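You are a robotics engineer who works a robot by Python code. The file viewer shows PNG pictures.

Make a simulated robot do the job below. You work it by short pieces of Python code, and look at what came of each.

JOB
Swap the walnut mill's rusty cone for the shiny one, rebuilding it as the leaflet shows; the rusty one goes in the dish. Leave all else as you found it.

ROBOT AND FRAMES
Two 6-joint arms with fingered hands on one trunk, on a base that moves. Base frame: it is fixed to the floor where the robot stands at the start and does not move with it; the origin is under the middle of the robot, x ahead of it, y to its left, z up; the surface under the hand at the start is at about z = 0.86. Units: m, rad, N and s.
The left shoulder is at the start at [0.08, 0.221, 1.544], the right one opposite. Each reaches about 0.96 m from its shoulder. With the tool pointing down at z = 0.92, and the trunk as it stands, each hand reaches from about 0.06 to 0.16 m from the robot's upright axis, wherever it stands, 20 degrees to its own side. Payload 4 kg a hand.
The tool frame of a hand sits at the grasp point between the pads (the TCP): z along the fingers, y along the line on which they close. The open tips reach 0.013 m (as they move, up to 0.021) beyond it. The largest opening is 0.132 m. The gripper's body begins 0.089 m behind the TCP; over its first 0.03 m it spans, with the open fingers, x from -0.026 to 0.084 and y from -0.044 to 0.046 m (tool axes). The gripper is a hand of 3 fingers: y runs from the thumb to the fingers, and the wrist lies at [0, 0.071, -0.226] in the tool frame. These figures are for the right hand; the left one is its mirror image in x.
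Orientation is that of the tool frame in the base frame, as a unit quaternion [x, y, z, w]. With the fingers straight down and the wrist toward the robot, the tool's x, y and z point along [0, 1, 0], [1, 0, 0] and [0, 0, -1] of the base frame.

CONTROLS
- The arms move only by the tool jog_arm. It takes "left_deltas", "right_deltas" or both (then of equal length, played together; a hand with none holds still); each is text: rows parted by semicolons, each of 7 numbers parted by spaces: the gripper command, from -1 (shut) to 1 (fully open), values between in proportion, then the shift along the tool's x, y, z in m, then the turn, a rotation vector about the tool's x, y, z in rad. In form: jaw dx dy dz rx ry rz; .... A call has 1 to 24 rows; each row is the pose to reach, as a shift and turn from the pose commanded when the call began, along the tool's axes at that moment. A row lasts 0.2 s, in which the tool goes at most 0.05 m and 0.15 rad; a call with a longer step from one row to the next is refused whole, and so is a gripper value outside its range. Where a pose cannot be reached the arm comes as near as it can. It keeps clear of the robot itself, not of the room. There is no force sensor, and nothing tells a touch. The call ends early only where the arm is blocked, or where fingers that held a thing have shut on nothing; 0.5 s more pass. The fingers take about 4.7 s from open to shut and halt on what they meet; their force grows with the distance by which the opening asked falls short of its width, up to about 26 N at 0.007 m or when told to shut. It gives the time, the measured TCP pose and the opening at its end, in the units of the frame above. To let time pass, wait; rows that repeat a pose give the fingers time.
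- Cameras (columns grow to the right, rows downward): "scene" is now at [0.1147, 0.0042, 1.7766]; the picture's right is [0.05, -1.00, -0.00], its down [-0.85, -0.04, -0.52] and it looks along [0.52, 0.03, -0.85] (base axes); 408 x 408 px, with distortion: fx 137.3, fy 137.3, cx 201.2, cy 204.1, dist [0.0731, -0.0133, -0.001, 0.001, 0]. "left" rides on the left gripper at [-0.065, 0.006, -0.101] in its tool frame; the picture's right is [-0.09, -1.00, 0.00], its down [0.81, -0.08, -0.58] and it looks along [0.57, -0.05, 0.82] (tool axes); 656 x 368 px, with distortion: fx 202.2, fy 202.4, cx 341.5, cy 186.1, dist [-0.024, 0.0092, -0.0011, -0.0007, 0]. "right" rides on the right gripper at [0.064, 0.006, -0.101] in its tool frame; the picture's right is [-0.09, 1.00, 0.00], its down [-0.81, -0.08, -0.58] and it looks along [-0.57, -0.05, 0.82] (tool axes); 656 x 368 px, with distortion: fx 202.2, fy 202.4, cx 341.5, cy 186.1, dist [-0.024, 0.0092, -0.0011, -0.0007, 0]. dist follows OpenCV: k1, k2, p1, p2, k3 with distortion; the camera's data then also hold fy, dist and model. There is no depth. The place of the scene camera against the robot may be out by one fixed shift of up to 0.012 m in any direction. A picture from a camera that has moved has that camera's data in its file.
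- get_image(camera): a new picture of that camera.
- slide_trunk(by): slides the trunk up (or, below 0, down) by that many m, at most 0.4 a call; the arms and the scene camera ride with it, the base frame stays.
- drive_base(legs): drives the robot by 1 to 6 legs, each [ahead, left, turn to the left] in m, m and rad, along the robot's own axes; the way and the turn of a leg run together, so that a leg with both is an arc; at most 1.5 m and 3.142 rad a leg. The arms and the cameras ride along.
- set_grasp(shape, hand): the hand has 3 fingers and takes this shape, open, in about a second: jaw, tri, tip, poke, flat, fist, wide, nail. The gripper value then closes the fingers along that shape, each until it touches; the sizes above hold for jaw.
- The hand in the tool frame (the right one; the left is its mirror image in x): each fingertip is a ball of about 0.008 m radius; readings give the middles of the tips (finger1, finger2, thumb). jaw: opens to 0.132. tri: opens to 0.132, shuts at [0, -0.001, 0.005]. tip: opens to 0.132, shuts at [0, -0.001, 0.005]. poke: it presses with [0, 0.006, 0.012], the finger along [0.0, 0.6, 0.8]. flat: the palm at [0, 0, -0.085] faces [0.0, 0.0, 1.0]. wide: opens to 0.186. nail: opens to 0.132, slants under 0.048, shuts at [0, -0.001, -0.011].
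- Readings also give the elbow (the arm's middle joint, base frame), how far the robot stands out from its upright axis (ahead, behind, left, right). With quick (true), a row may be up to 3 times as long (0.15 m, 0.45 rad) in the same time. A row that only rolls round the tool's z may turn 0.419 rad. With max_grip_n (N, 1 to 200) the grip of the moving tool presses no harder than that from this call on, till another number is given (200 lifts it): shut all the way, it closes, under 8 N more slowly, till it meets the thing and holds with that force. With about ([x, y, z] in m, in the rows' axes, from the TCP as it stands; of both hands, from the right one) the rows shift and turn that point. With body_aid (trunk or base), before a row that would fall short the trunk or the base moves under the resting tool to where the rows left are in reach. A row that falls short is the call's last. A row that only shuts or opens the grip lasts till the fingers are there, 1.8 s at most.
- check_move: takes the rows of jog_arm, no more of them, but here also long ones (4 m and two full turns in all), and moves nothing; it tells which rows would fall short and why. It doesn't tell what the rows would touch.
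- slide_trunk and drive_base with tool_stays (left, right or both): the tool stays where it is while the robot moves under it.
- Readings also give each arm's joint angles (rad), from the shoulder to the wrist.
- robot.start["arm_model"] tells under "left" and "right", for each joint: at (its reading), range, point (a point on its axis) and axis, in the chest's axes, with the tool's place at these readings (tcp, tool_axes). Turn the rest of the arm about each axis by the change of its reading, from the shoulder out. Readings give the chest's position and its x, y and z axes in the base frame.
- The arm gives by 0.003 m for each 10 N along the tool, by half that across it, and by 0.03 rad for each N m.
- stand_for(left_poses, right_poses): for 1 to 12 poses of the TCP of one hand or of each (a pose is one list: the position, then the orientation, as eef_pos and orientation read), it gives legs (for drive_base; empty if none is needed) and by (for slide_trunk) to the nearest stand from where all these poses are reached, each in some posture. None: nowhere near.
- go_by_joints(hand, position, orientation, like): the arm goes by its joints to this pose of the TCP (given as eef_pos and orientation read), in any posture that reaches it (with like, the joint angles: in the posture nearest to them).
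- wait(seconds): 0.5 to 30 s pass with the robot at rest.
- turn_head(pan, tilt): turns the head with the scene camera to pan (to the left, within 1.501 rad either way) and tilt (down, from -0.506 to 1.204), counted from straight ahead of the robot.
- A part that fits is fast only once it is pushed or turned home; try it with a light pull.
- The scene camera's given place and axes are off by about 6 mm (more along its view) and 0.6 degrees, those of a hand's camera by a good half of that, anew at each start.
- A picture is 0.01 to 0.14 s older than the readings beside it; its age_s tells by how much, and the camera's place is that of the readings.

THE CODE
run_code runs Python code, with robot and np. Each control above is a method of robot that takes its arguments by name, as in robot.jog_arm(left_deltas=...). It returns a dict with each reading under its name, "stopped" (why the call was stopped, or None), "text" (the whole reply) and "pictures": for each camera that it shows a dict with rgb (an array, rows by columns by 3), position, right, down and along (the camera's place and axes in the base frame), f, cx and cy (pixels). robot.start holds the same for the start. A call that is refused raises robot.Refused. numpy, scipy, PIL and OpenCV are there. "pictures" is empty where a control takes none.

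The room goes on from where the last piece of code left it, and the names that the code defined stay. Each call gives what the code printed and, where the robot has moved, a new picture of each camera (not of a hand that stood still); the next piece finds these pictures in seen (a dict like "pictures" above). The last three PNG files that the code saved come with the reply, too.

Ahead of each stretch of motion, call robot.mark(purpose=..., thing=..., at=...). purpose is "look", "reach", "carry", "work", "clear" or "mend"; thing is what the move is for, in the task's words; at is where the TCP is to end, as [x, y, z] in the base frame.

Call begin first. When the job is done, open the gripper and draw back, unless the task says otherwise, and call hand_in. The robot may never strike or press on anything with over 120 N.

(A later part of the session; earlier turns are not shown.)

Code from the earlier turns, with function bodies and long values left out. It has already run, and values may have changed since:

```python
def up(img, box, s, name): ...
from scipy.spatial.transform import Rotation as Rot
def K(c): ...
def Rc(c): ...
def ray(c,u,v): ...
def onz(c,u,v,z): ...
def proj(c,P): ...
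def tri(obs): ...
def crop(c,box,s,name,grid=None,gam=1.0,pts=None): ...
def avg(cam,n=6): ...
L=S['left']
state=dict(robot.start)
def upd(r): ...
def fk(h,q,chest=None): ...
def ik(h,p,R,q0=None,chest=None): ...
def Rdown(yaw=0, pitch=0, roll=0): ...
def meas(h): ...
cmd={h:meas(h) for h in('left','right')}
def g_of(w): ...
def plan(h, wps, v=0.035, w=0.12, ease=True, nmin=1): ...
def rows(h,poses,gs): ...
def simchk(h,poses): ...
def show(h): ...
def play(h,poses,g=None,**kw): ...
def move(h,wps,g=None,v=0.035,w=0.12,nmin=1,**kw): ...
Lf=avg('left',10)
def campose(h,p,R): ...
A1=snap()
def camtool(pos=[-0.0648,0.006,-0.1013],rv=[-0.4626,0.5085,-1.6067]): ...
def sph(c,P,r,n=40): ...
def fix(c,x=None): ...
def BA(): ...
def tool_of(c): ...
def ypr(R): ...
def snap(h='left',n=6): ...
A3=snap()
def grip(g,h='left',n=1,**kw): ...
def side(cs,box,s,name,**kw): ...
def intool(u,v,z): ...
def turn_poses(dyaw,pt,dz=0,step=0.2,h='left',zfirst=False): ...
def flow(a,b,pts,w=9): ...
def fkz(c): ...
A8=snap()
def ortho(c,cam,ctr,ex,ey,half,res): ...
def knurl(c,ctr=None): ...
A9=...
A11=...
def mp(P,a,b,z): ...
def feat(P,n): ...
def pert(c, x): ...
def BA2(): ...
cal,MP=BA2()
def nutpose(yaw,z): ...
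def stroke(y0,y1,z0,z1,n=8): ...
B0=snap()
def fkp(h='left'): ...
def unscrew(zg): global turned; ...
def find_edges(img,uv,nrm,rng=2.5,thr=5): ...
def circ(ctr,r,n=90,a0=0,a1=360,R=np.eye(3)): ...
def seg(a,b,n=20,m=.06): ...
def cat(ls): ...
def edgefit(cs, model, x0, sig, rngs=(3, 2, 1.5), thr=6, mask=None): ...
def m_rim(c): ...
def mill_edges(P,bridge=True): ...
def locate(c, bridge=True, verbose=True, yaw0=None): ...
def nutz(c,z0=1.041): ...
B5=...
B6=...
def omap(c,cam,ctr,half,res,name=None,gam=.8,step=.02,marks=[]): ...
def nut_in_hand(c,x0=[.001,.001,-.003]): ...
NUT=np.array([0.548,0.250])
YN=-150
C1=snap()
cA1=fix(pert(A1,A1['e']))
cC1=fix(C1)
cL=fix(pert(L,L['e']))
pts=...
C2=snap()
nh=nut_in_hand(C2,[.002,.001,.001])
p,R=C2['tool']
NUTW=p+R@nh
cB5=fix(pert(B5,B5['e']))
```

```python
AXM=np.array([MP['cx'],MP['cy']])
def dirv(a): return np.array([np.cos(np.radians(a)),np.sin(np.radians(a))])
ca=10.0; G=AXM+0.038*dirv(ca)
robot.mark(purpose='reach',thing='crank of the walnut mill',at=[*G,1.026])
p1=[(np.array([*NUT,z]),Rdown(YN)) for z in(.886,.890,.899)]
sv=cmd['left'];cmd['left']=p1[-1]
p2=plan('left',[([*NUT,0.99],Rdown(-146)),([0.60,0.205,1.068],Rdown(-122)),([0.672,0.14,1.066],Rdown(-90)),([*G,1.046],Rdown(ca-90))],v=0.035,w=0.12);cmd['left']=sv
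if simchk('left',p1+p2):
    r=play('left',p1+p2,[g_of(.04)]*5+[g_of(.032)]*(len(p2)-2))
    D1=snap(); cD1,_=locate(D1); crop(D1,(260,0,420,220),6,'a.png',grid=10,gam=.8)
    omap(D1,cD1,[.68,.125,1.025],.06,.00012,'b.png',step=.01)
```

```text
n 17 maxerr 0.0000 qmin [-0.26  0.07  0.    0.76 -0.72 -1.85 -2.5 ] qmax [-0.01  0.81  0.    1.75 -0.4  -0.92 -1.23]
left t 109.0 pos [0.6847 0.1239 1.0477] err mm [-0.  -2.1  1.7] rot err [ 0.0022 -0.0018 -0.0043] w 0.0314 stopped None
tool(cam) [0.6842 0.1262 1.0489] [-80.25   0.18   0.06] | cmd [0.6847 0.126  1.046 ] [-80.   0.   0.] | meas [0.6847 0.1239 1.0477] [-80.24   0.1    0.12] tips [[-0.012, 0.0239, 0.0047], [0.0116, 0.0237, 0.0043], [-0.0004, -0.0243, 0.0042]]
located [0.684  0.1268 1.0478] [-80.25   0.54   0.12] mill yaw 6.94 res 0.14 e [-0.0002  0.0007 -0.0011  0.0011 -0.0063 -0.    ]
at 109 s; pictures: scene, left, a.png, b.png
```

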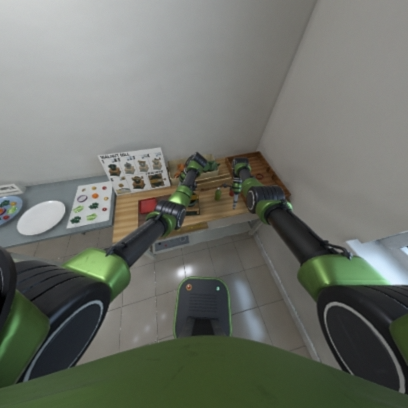

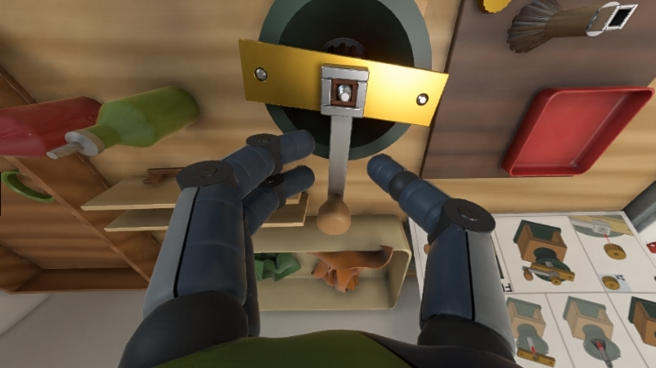

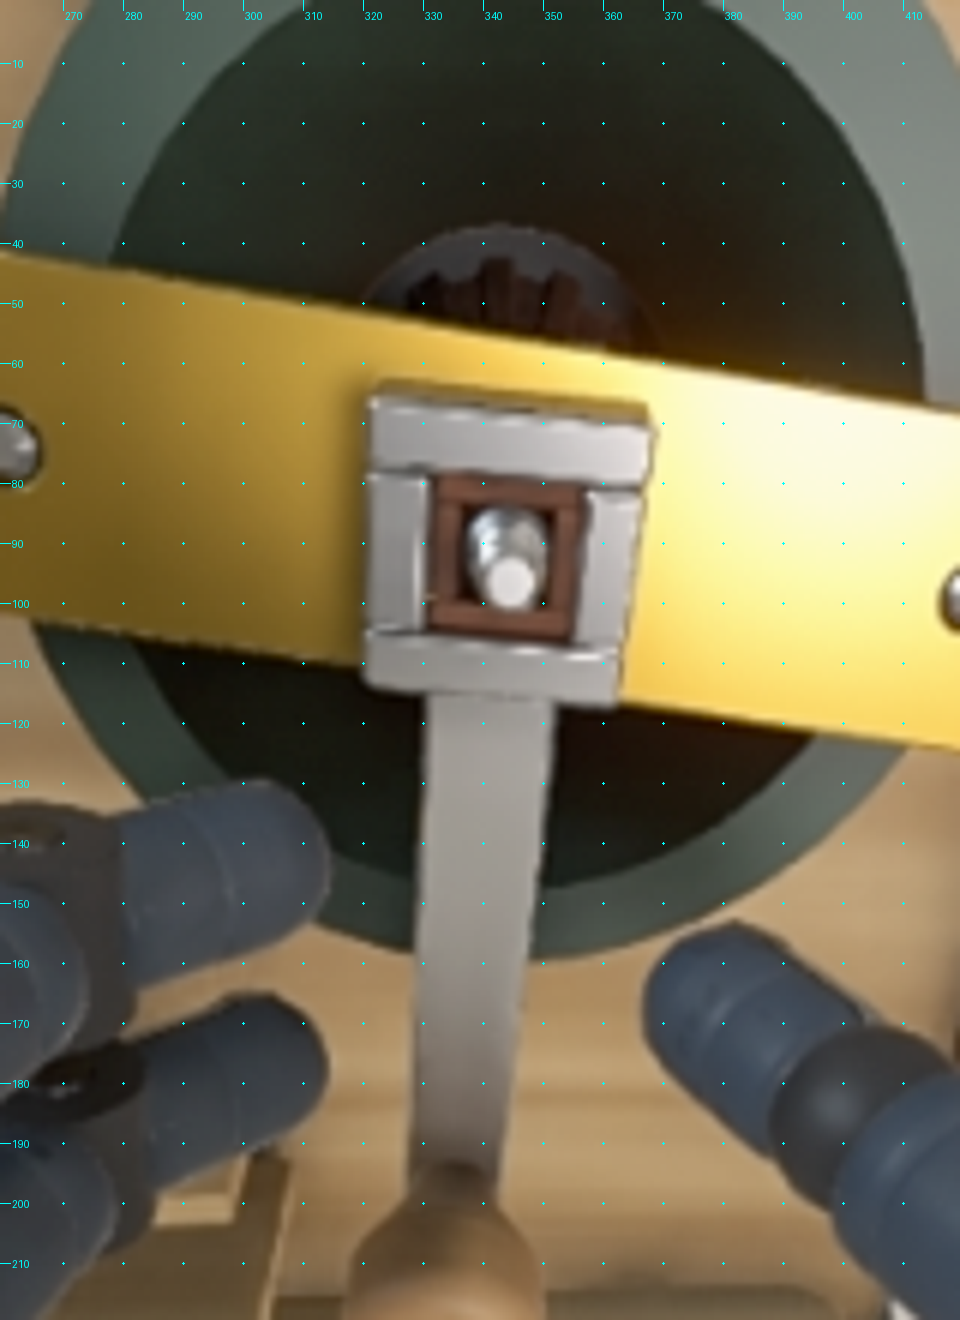

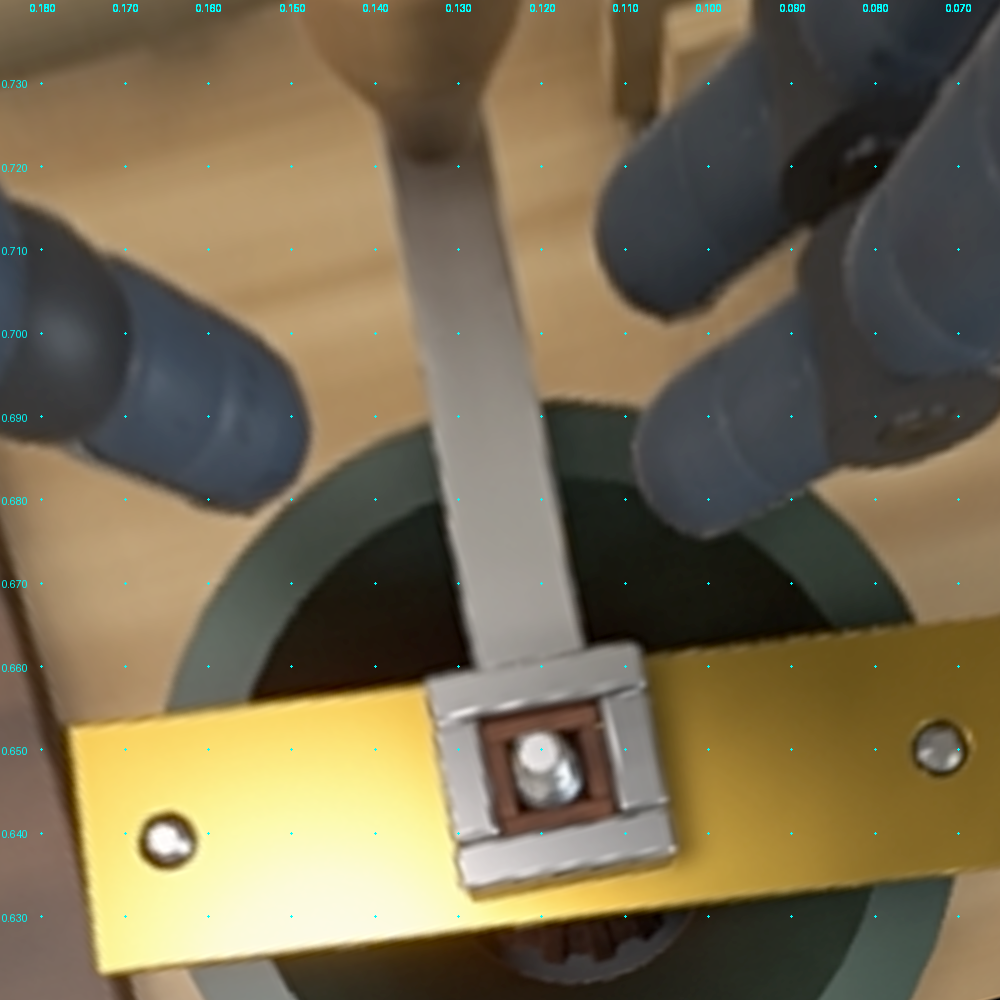

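```python
def frame(ctr,a,tx=0,ty=0): return np.array(ctr,float),Rot.from_euler('z',a).as_matrix()@Rot.from_rotvec([tx,ty,0]).as_matrix()
def sq(h,z,n=10,m=.15): 
    c=[(-h,-h,z),(h,-h,z),(h,h,z),(-h,h,z)]; return [seg(c[i],c[(i+1)%4],n,m) for i in range(4)]
def tf(F,PT_): return PT_[0]@F[1].T+F[0],PT_[1]@F[1].T
cs=[A3,A8,B0,A11,D1,B5]; a0=[-84,-51,-51,-51,10,10]; cams=[fix(pert(c,c['e'])) for c in cs]
def m(x):
    out=[]
    for i,cam in enumerate(cams):
        F=frame([*AXM,0],x[4+i]); ls=[seg((.03,s*x[1],x[0]),(.072,s*x[1],x[0]),25) for s in(-1,1)]
        if i==4: ls+=sq(x[3],x[2])
        out.append((cam,*tf(F,cat(ls))))
    return out
x,sd,res,uv=edgefit(cs,m,[1.025,.0067,1.027,.013,*np.radians(a0)],[.003,.001,.003,.001]+[.03]*6,(4,3,2,1.5)); print(x[:4],np.degrees(x[4:]),sd,res)
crop(B0,(310,115,430,270),8,'a.png',gam=.6,pts=uv[2])
crop(A9,(490,225,620,320),10,'b.png',gam=1)
crop(A1,(570,225,656,315),12,'c.png',gam=1)
print('spindle tip',onz(cD1,344.4,96.6,1.037),onz(cD1,344.4,96.6,1.04))
```

```text
[1.021  0.0067 1.0291 0.0122] [-84.1102 -53.1365 -50.2237 -50.3445   9.8913  10.3454] [0.0007 0.     0.0003 0.     0.0014 0.0026 0.0047 0.0044 0.0011 0.0014] 0.23961164958874615
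spindle tip [0.6472 0.1193 1.037 ] [0.6466 0.1191 1.04  ]
at 109 s; pictures: a.png, b.png, c.png
```

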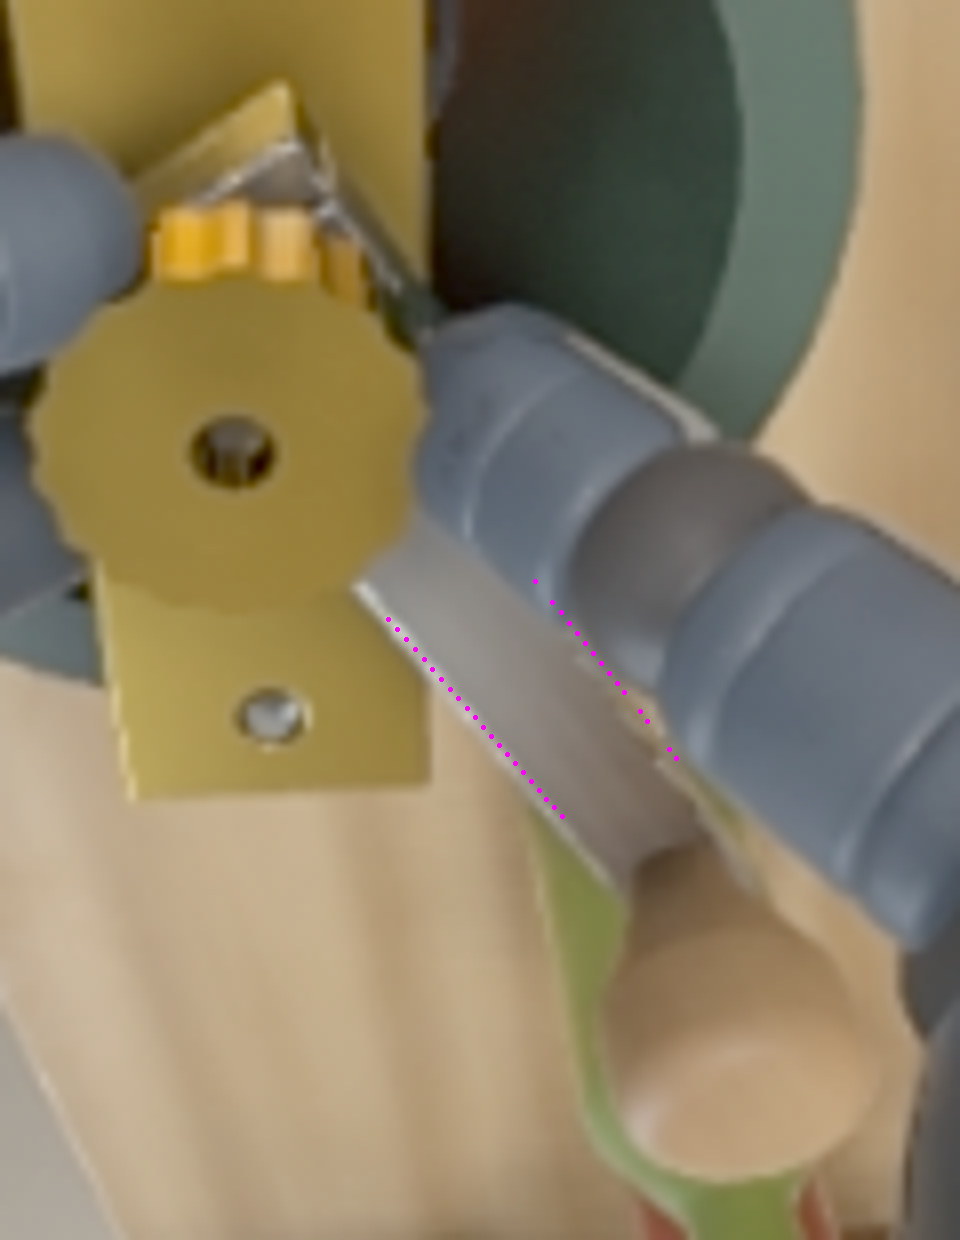

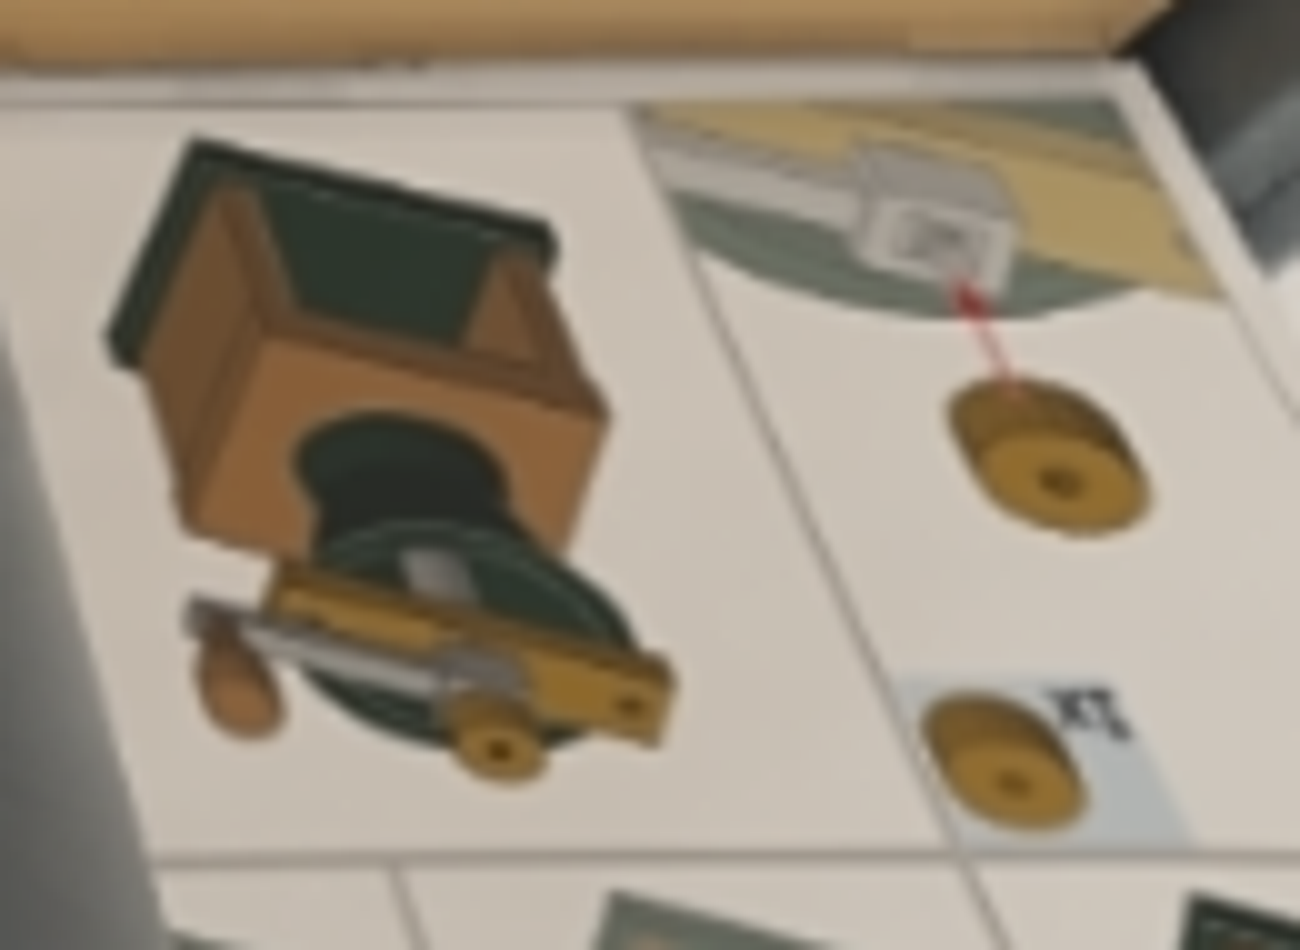

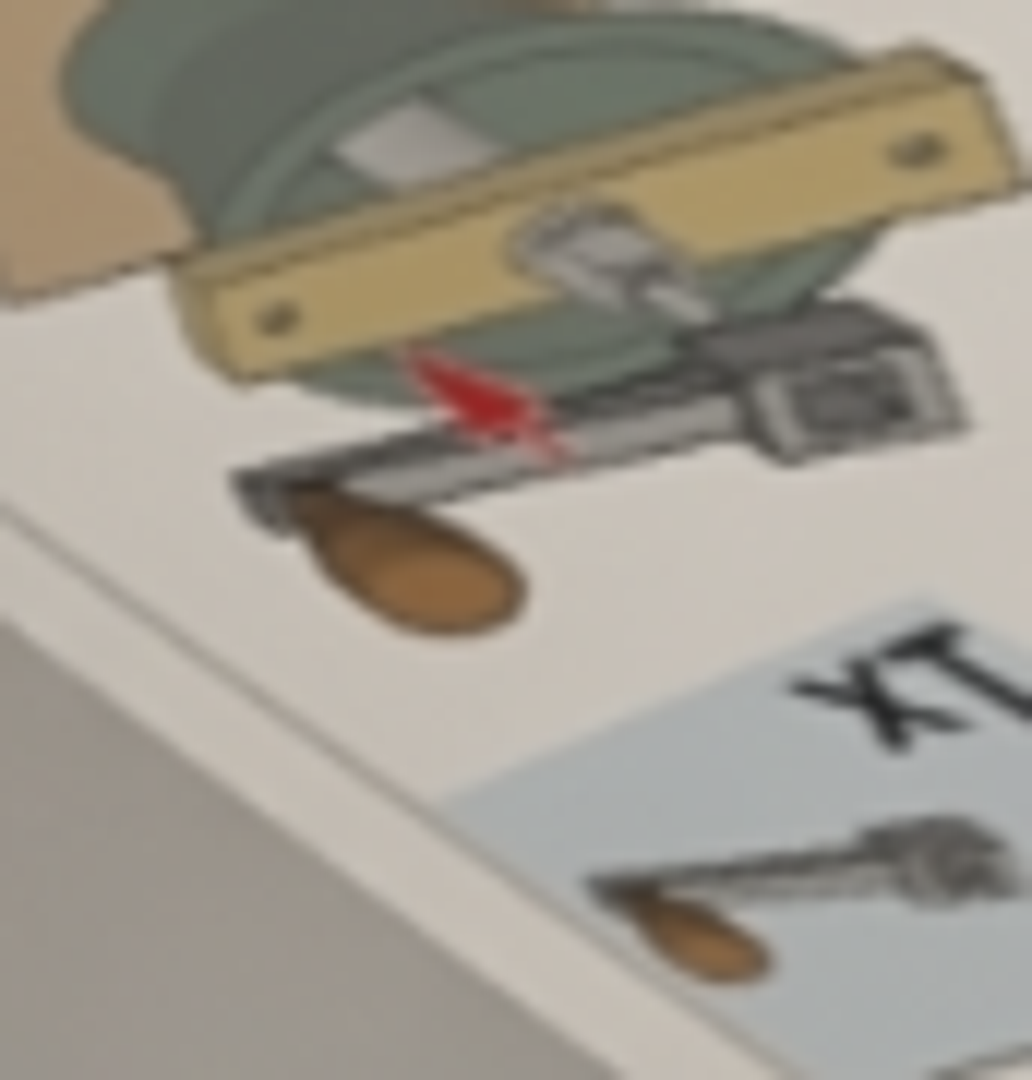

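```python
r=move('left',[([G[0],G[1]-.0004,1.024],Rdown(-80))],g=g_of(.026),v=0.008)
D2=snap(); cD2,_=locate(D2); p,R=D2['loc']; print('axis in tool',R.T@(np.array([*AXM,1.027])-p))
if abs((R.T@(np.array([*AXM,1.027])-p))[1])<.0015 and 1.0225<p[2]<1.0275:
    r=grip(-1,max_grip_n=18)
    D3=snap(); cD3,_=locate(D3)
    side([D2,D3],(270,20,420,260),5,'a.png',grid=10,gam=.8)
```

```text
n 4 maxerr 0.0000 qmin [-0.26  0.8   0.    0.67 -0.65 -1.83 -1.22] qmax [-0.26  0.82  0.    0.76 -0.64 -1.78 -1.18]
left t 110.2 pos [0.6828 0.1242 1.0264] err mm [-1.9 -1.4  2.4] rot err [ 0.0002 -0.002  -0.0043] w 0.0256 stopped None
tool(cam) [0.684  0.1268 1.0269] [-80.26   0.2    0.05] | cmd [0.6847 0.1256 1.024 ] [-80.   0.   0.] | meas [0.6828 0.1242 1.0264] [-80.24   0.11   0.01] tips [[-0.0116, 0.0208, 0.0054], [0.0116, 0.0209, 0.0046], [-0.0005, -0.0225, 0.004]]
located [0.6833 0.1269 1.0259] [-80.26   0.37   0.42] mill yaw 6.86 res 0.14 e [-0.0007  0.0001 -0.001   0.0064 -0.0029 -0.    ]
axis in tool [-0.0368  0.0013 -0.0014]
left t 111.9 pos [0.6832 0.124  1.0291] err mm [-1.5 -1.6  5.1] rot err [ 0.0003 -0.004  -0.0023] w 0.0094 stopped None
tool(cam) [0.6836 0.1266 1.0289] [-80.17   0.34  -0.01] | cmd [0.6847 0.1256 1.024 ] [-80.   0.   0.] | meas [0.6832 0.124  1.0291] [-80.13   0.23   0.02] tips [[-0.0118, 0.0106, 0.0037], [0.012, 0.0081, 0.0038], [-0.0006, -0.0081, 0.0007]]
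located [0.6836 0.126  1.028 ] [-80.17   0.58   0.06] mill yaw 6.86 res 0.16 e [-0.     -0.0006 -0.0008  0.0011 -0.0041  0.    ]
at 112 s; pictures: scene, left, a.png
```

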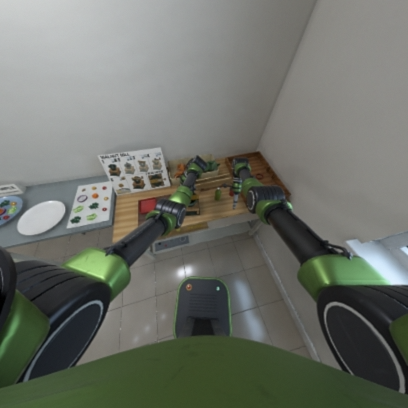

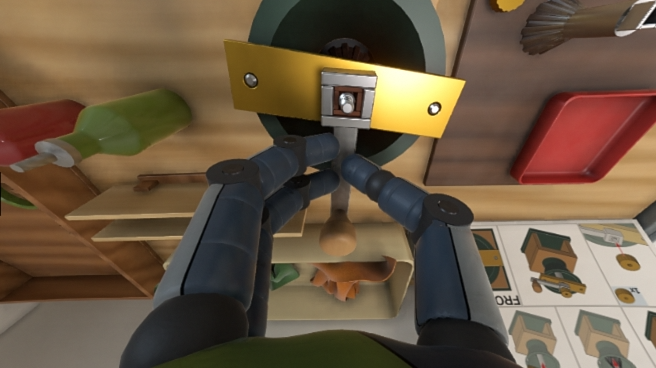

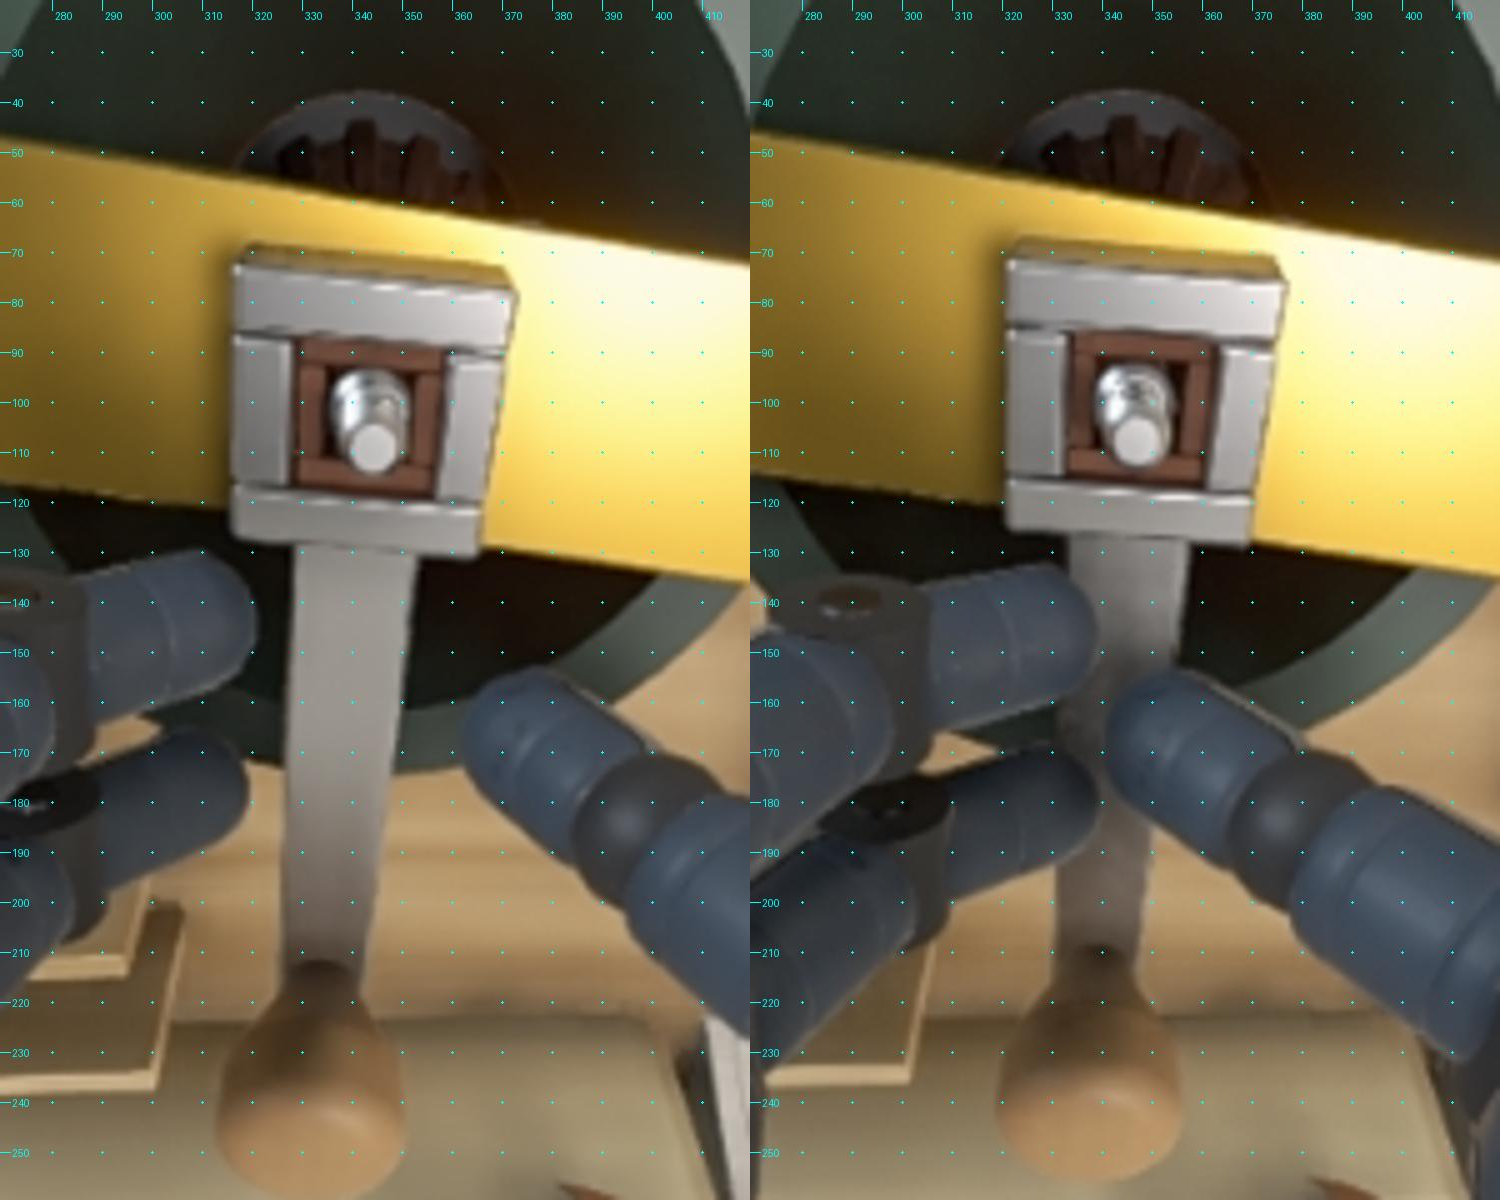

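```python
robot.mark(purpose='mend',thing='crank of the walnut mill',at=[*G,1.021])
r=grip(g_of(.026))
r=move('left',[([G[0],G[1]-.001,1.019],Rdown(-80))],v=0.003)
D4=snap(); cD4,_=locate(D4); p,R=D4['loc']; print('axis in tool',R.T@(np.array([*AXM,1.027])-p))
side([D2,D4],(270,20,420,280),5,'a.png',grid=10,gam=.8)
crop(Lf['rgb'][::-1,::-1].copy(),(190,285,245,325),24,'b.png')
omap(A9,fix(pert(A9,A9['e'])),[.58,.235,.872],.02,.00005,'c.png',step=.005); print(fix(pert(A9,A9['e']))['position'])
```

```text
left t 113.1 pos [0.6829 0.1256 1.0265] err mm [-1.8 -0.   2.5] rot err [ 0.0002 -0.002  -0.0023] w 0.0254 stopped None
n 2 maxerr 0.0000 qmin [-0.26  0.83  0.    0.62 -0.64 -1.77 -1.17] qmax [-0.26  0.84  0.    0.64 -0.63 -1.76 -1.16]
left t 113.9 pos [0.6842 0.1244 1.0205] err mm [-0.5 -0.6  1.5] rot err [ 0.      0.     -0.0003] w 0.0252 stopped None
tool(cam) [0.6838 0.1267 1.0209] [-80.12   0.2    0.07] | cmd [0.6847 0.125  1.019 ] [-80.   0.   0.] | meas [0.6842 0.1244 1.0205] [-80.02   0.     0.  ] tips [[-0.0124, 0.0212, 0.006], [0.0126, 0.0209, 0.0047], [0.0008, -0.0217, 0.0042]]
located [0.6834 0.1263 1.021 ] [-80.12   0.39   0.16] mill yaw 6.77 res 0.14 e [-0.0004 -0.0005  0.0001  0.0016 -0.0034  0.    ]
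axis in tool [-0.0367  0.0006 -0.0063]
[0.5876 0.1036 1.1406]
at 114 s; pictures: scene, left, a.png, b.png, c.png
```

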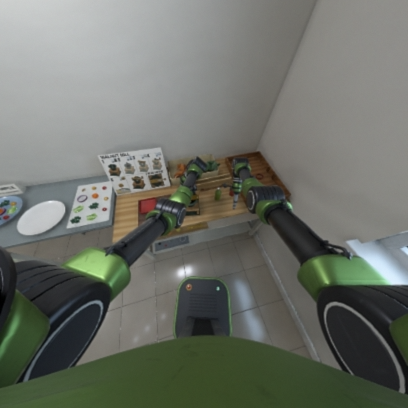

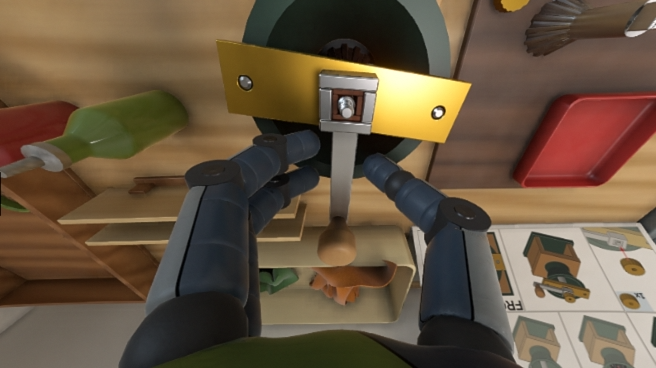

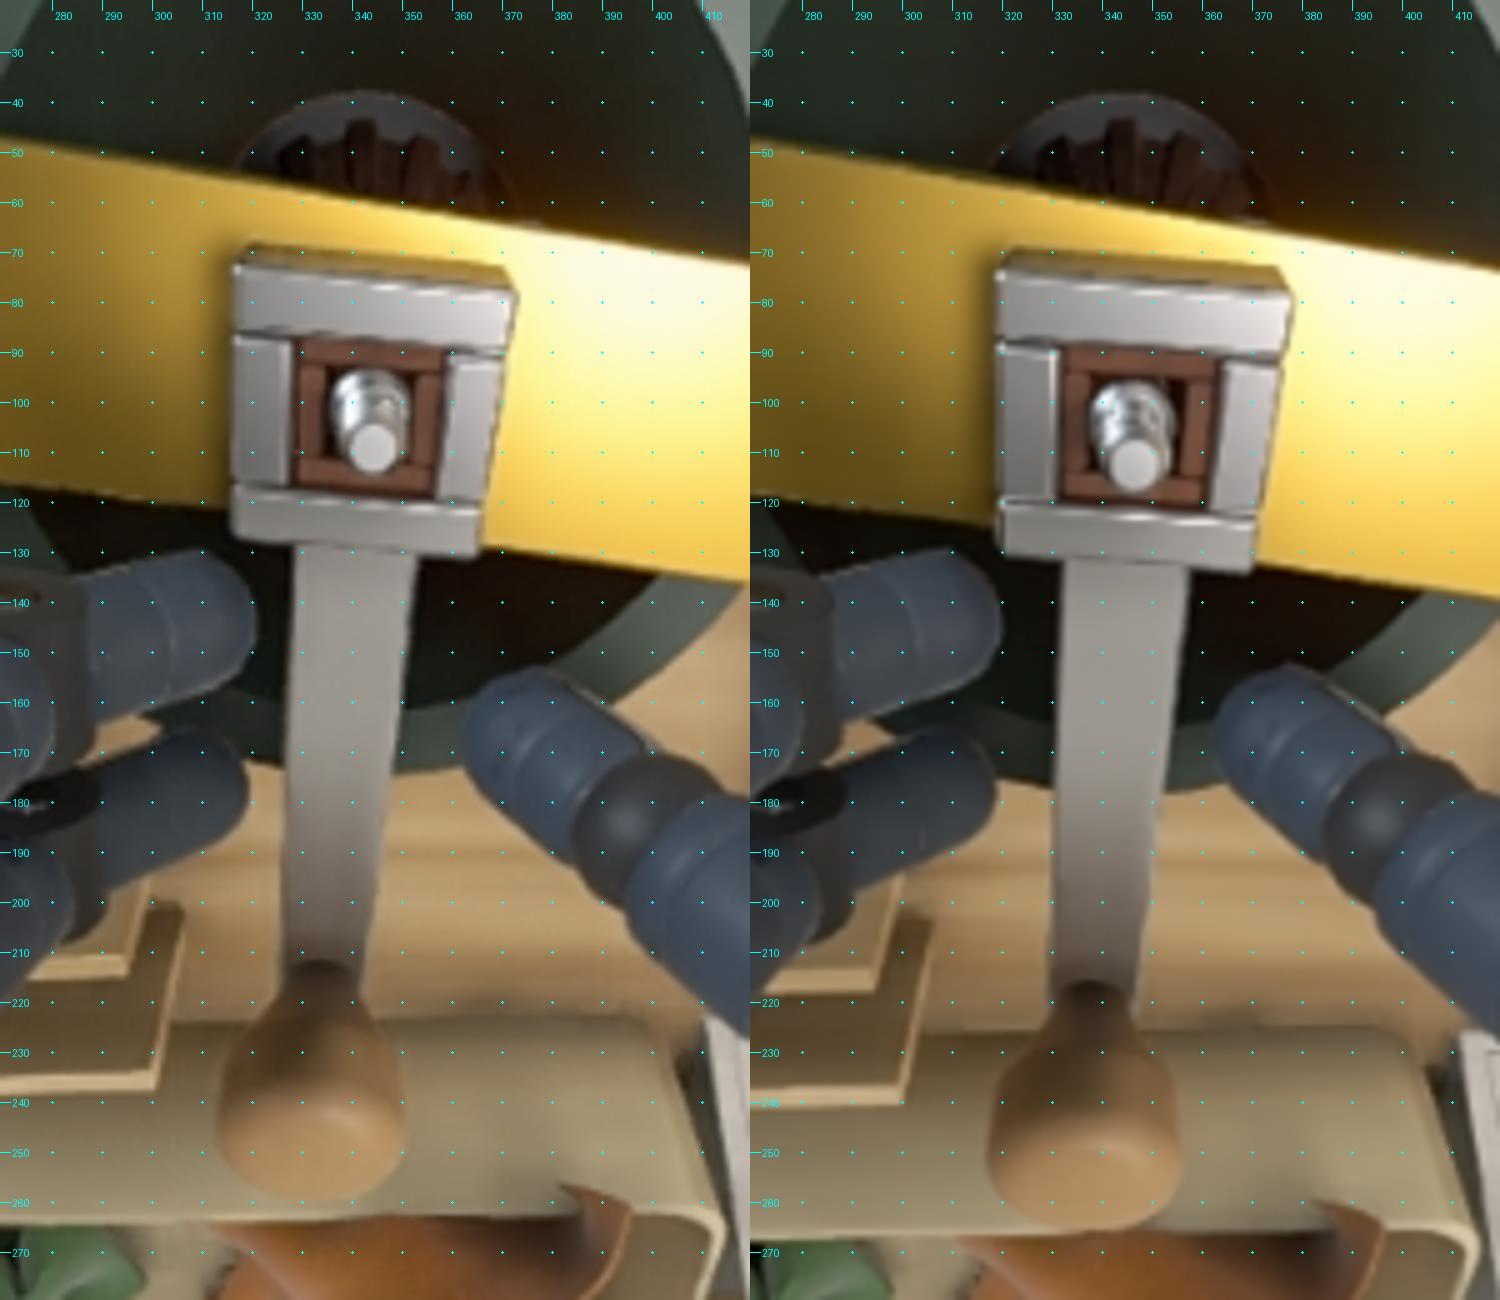

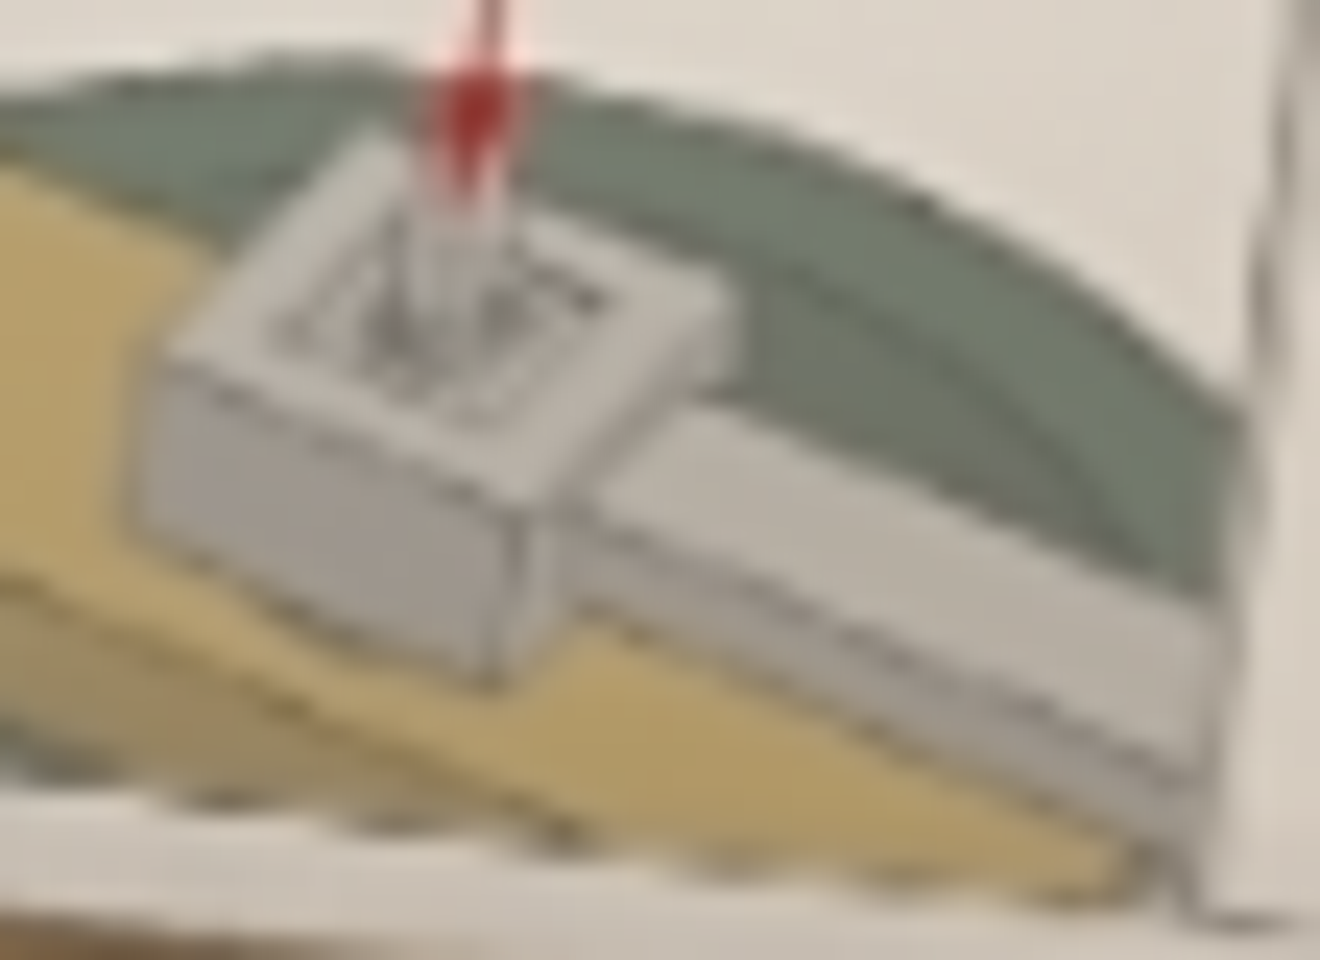

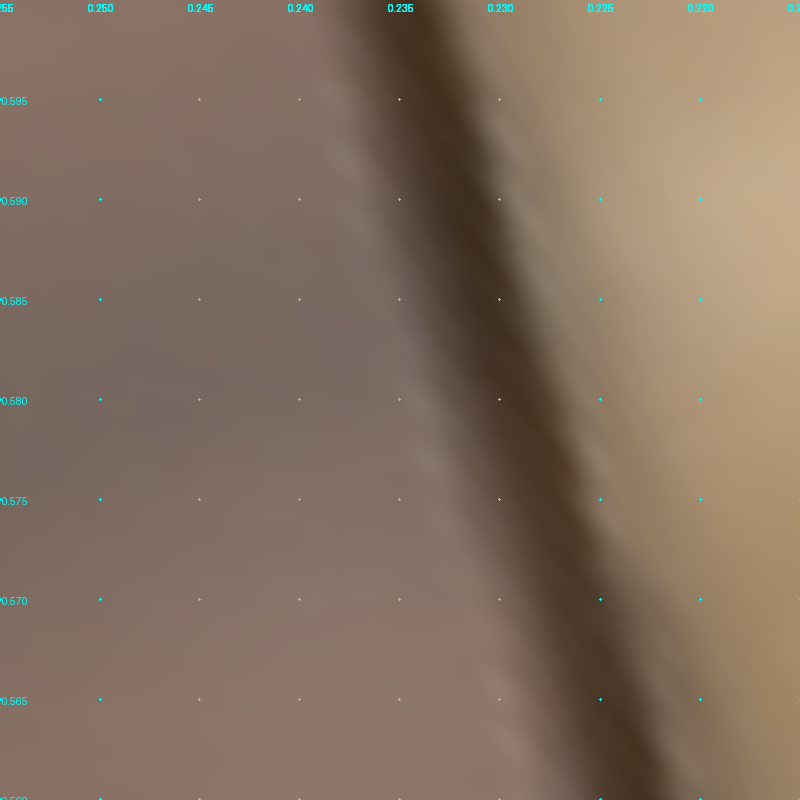

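```python
r=play('left',[(np.array([G[0],G[1]-.0005,1.0203]),Rdown(-80))],-1,max_grip_n=12)
r=grip(-1)
D5=snap(); cD5,_=locate(D5); p,R=D5['loc']; print('axis in tool',R.T@(np.array([*AXM,1.027])-p))
side([D4,D5],(270,20,420,280),5,'a.png',grid=10,gam=.8)
```

```text
left t 114.7 pos [0.6838 0.124  1.0216] err mm [-0.9 -1.5  1.3] rot err [-0.0018 -0.0022 -0.0023] w 0.0064 stopped None
left t 115.4 pos [0.6829 0.1258 1.0215] err mm [-1.8  0.3  1.2] rot err [ 0.      0.     -0.0003] w 0.0089 stopped None
tool(cam) [0.6837 0.1271 1.0214] [-80.14   0.2    0.04] | cmd [0.6847 0.1255 1.0203] [-80.   0.   0.] | meas [0.6829 0.1258 1.0215] [-80.02   0.     0.  ] tips [[-0.0118, 0.0132, 0.0063], [0.0116, 0.013, 0.0048], [-0.0004, -0.0124, 0.0033]]
located [0.6834 0.1265 1.0214] [-80.13   0.31   0.43] mill yaw 6.72 res 0.17 e [-0.0003 -0.0007 -0.      0.0069 -0.0019  0.    ]
axis in tool [-0.0367  0.0007 -0.0059]
at 115 s; pictures: scene, left, a.png
```

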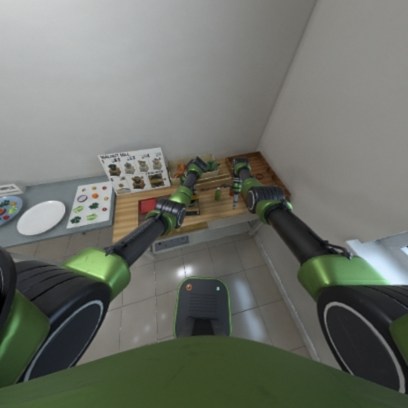

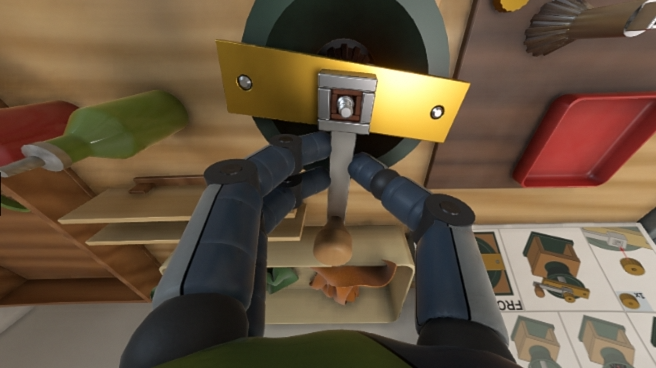

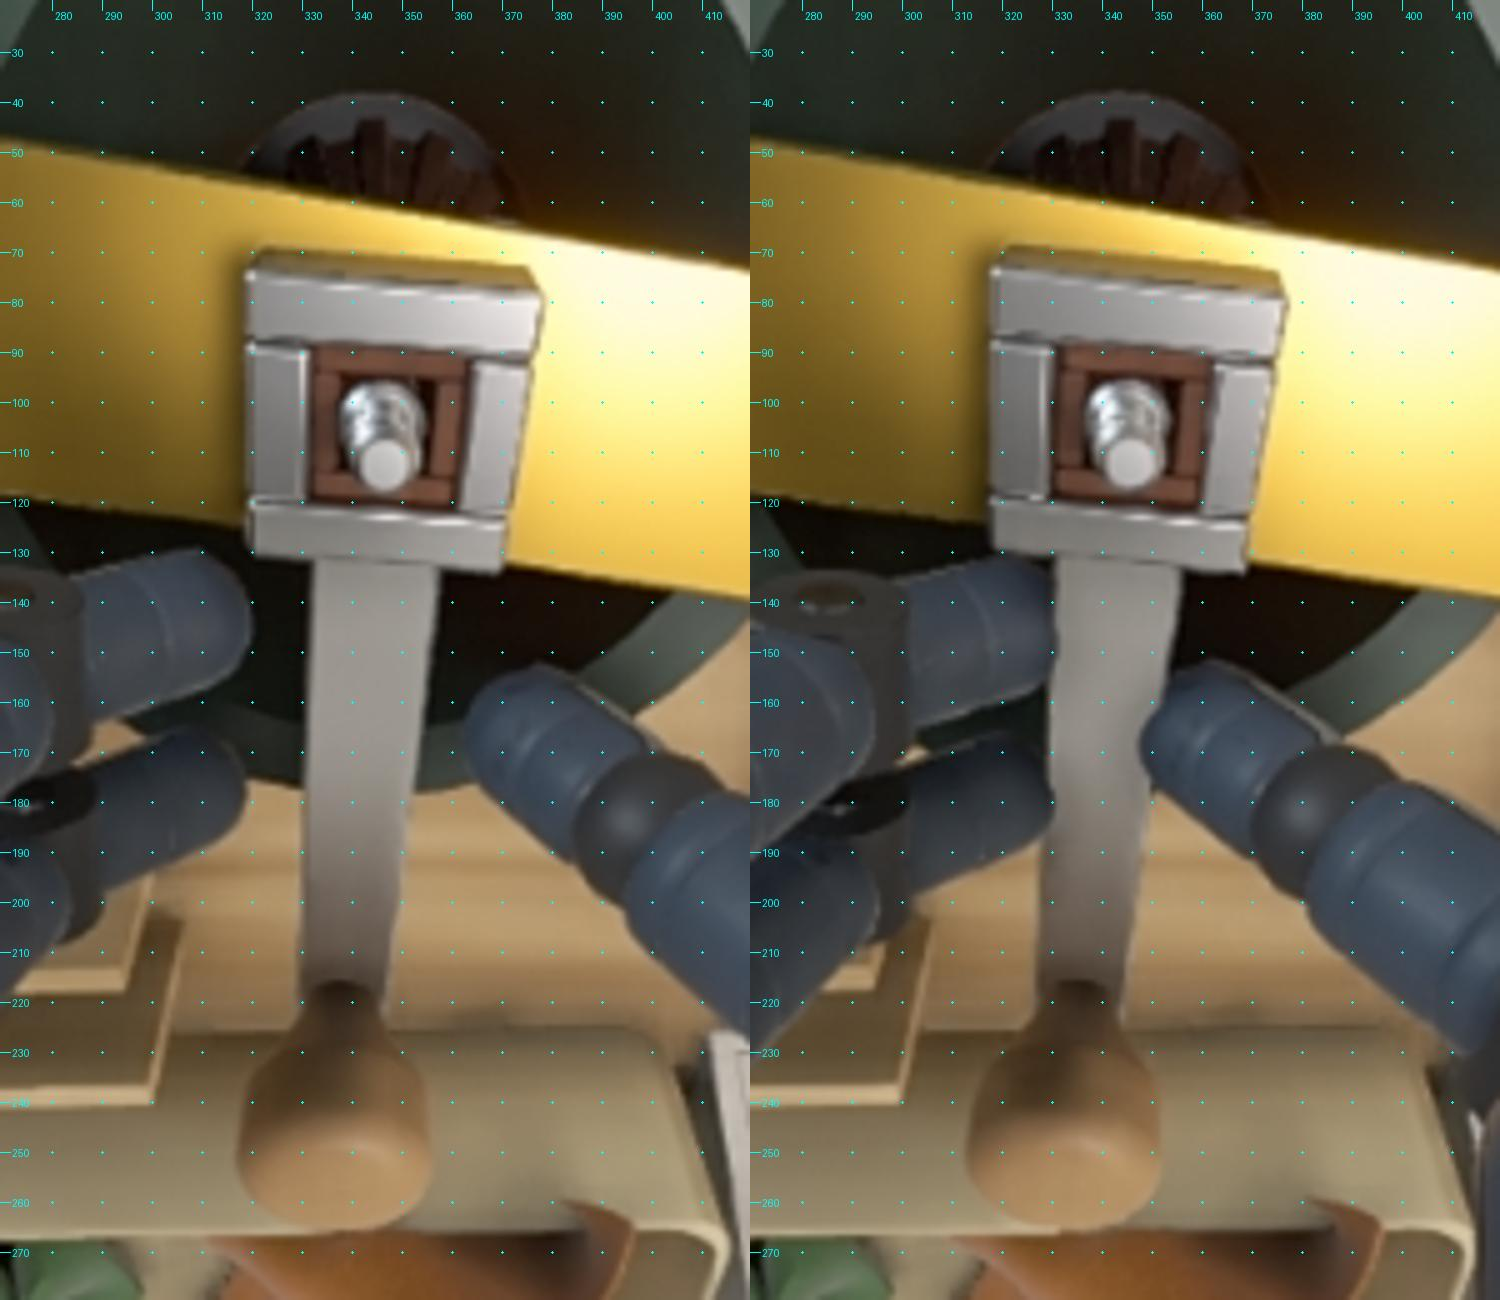

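```python
p=cmd['left'][0]
robot.mark(purpose='work',thing='crank of the walnut mill',at=[p[0],p[1],1.052])
r=move('left',[([p[0],p[1],1.030],None)],v=0.003)
D6=snap(); cD6,_=locate(D6); print(state['chest axes'][2])
side([D5,D6],(270,20,420,280),5,'a.png',grid=10,gam=.8)
```

```text
n 5 maxerr 0.0000 qmin [-0.26  0.81  0.    0.65 -0.64 -1.8  -1.19] qmax [-0.26  0.82  0.    0.69 -0.64 -1.77 -1.17]
left t 117.0 pos [0.6829 0.1259 1.0305] err mm [-1.8  0.4  0.5] rot err [ 0.0002 -0.002  -0.0023] w 0.0086 stopped None
tool(cam) [0.6842 0.1259 1.0316] [-80.11   0.15  -0.05] | cmd [0.6847 0.1255 1.03  ] [-80.   0.   0.] | meas [0.6829 0.1259 1.0305] [-80.13   0.11   0.01] tips [[-0.0118, 0.0132, 0.0063], [0.0116, 0.013, 0.0048], [-0.0004, -0.0124, 0.0033]]
located [0.6838 0.1269 1.0311] [-80.11   0.47  -0.06] mill yaw 6.85 res 0.16 e [-0.0004  0.001  -0.0006 -0.0001 -0.0057 -0.    ]
[0.0041, -0.0003, 1.0]
at 117 s; pictures: scene, left, a.png
```

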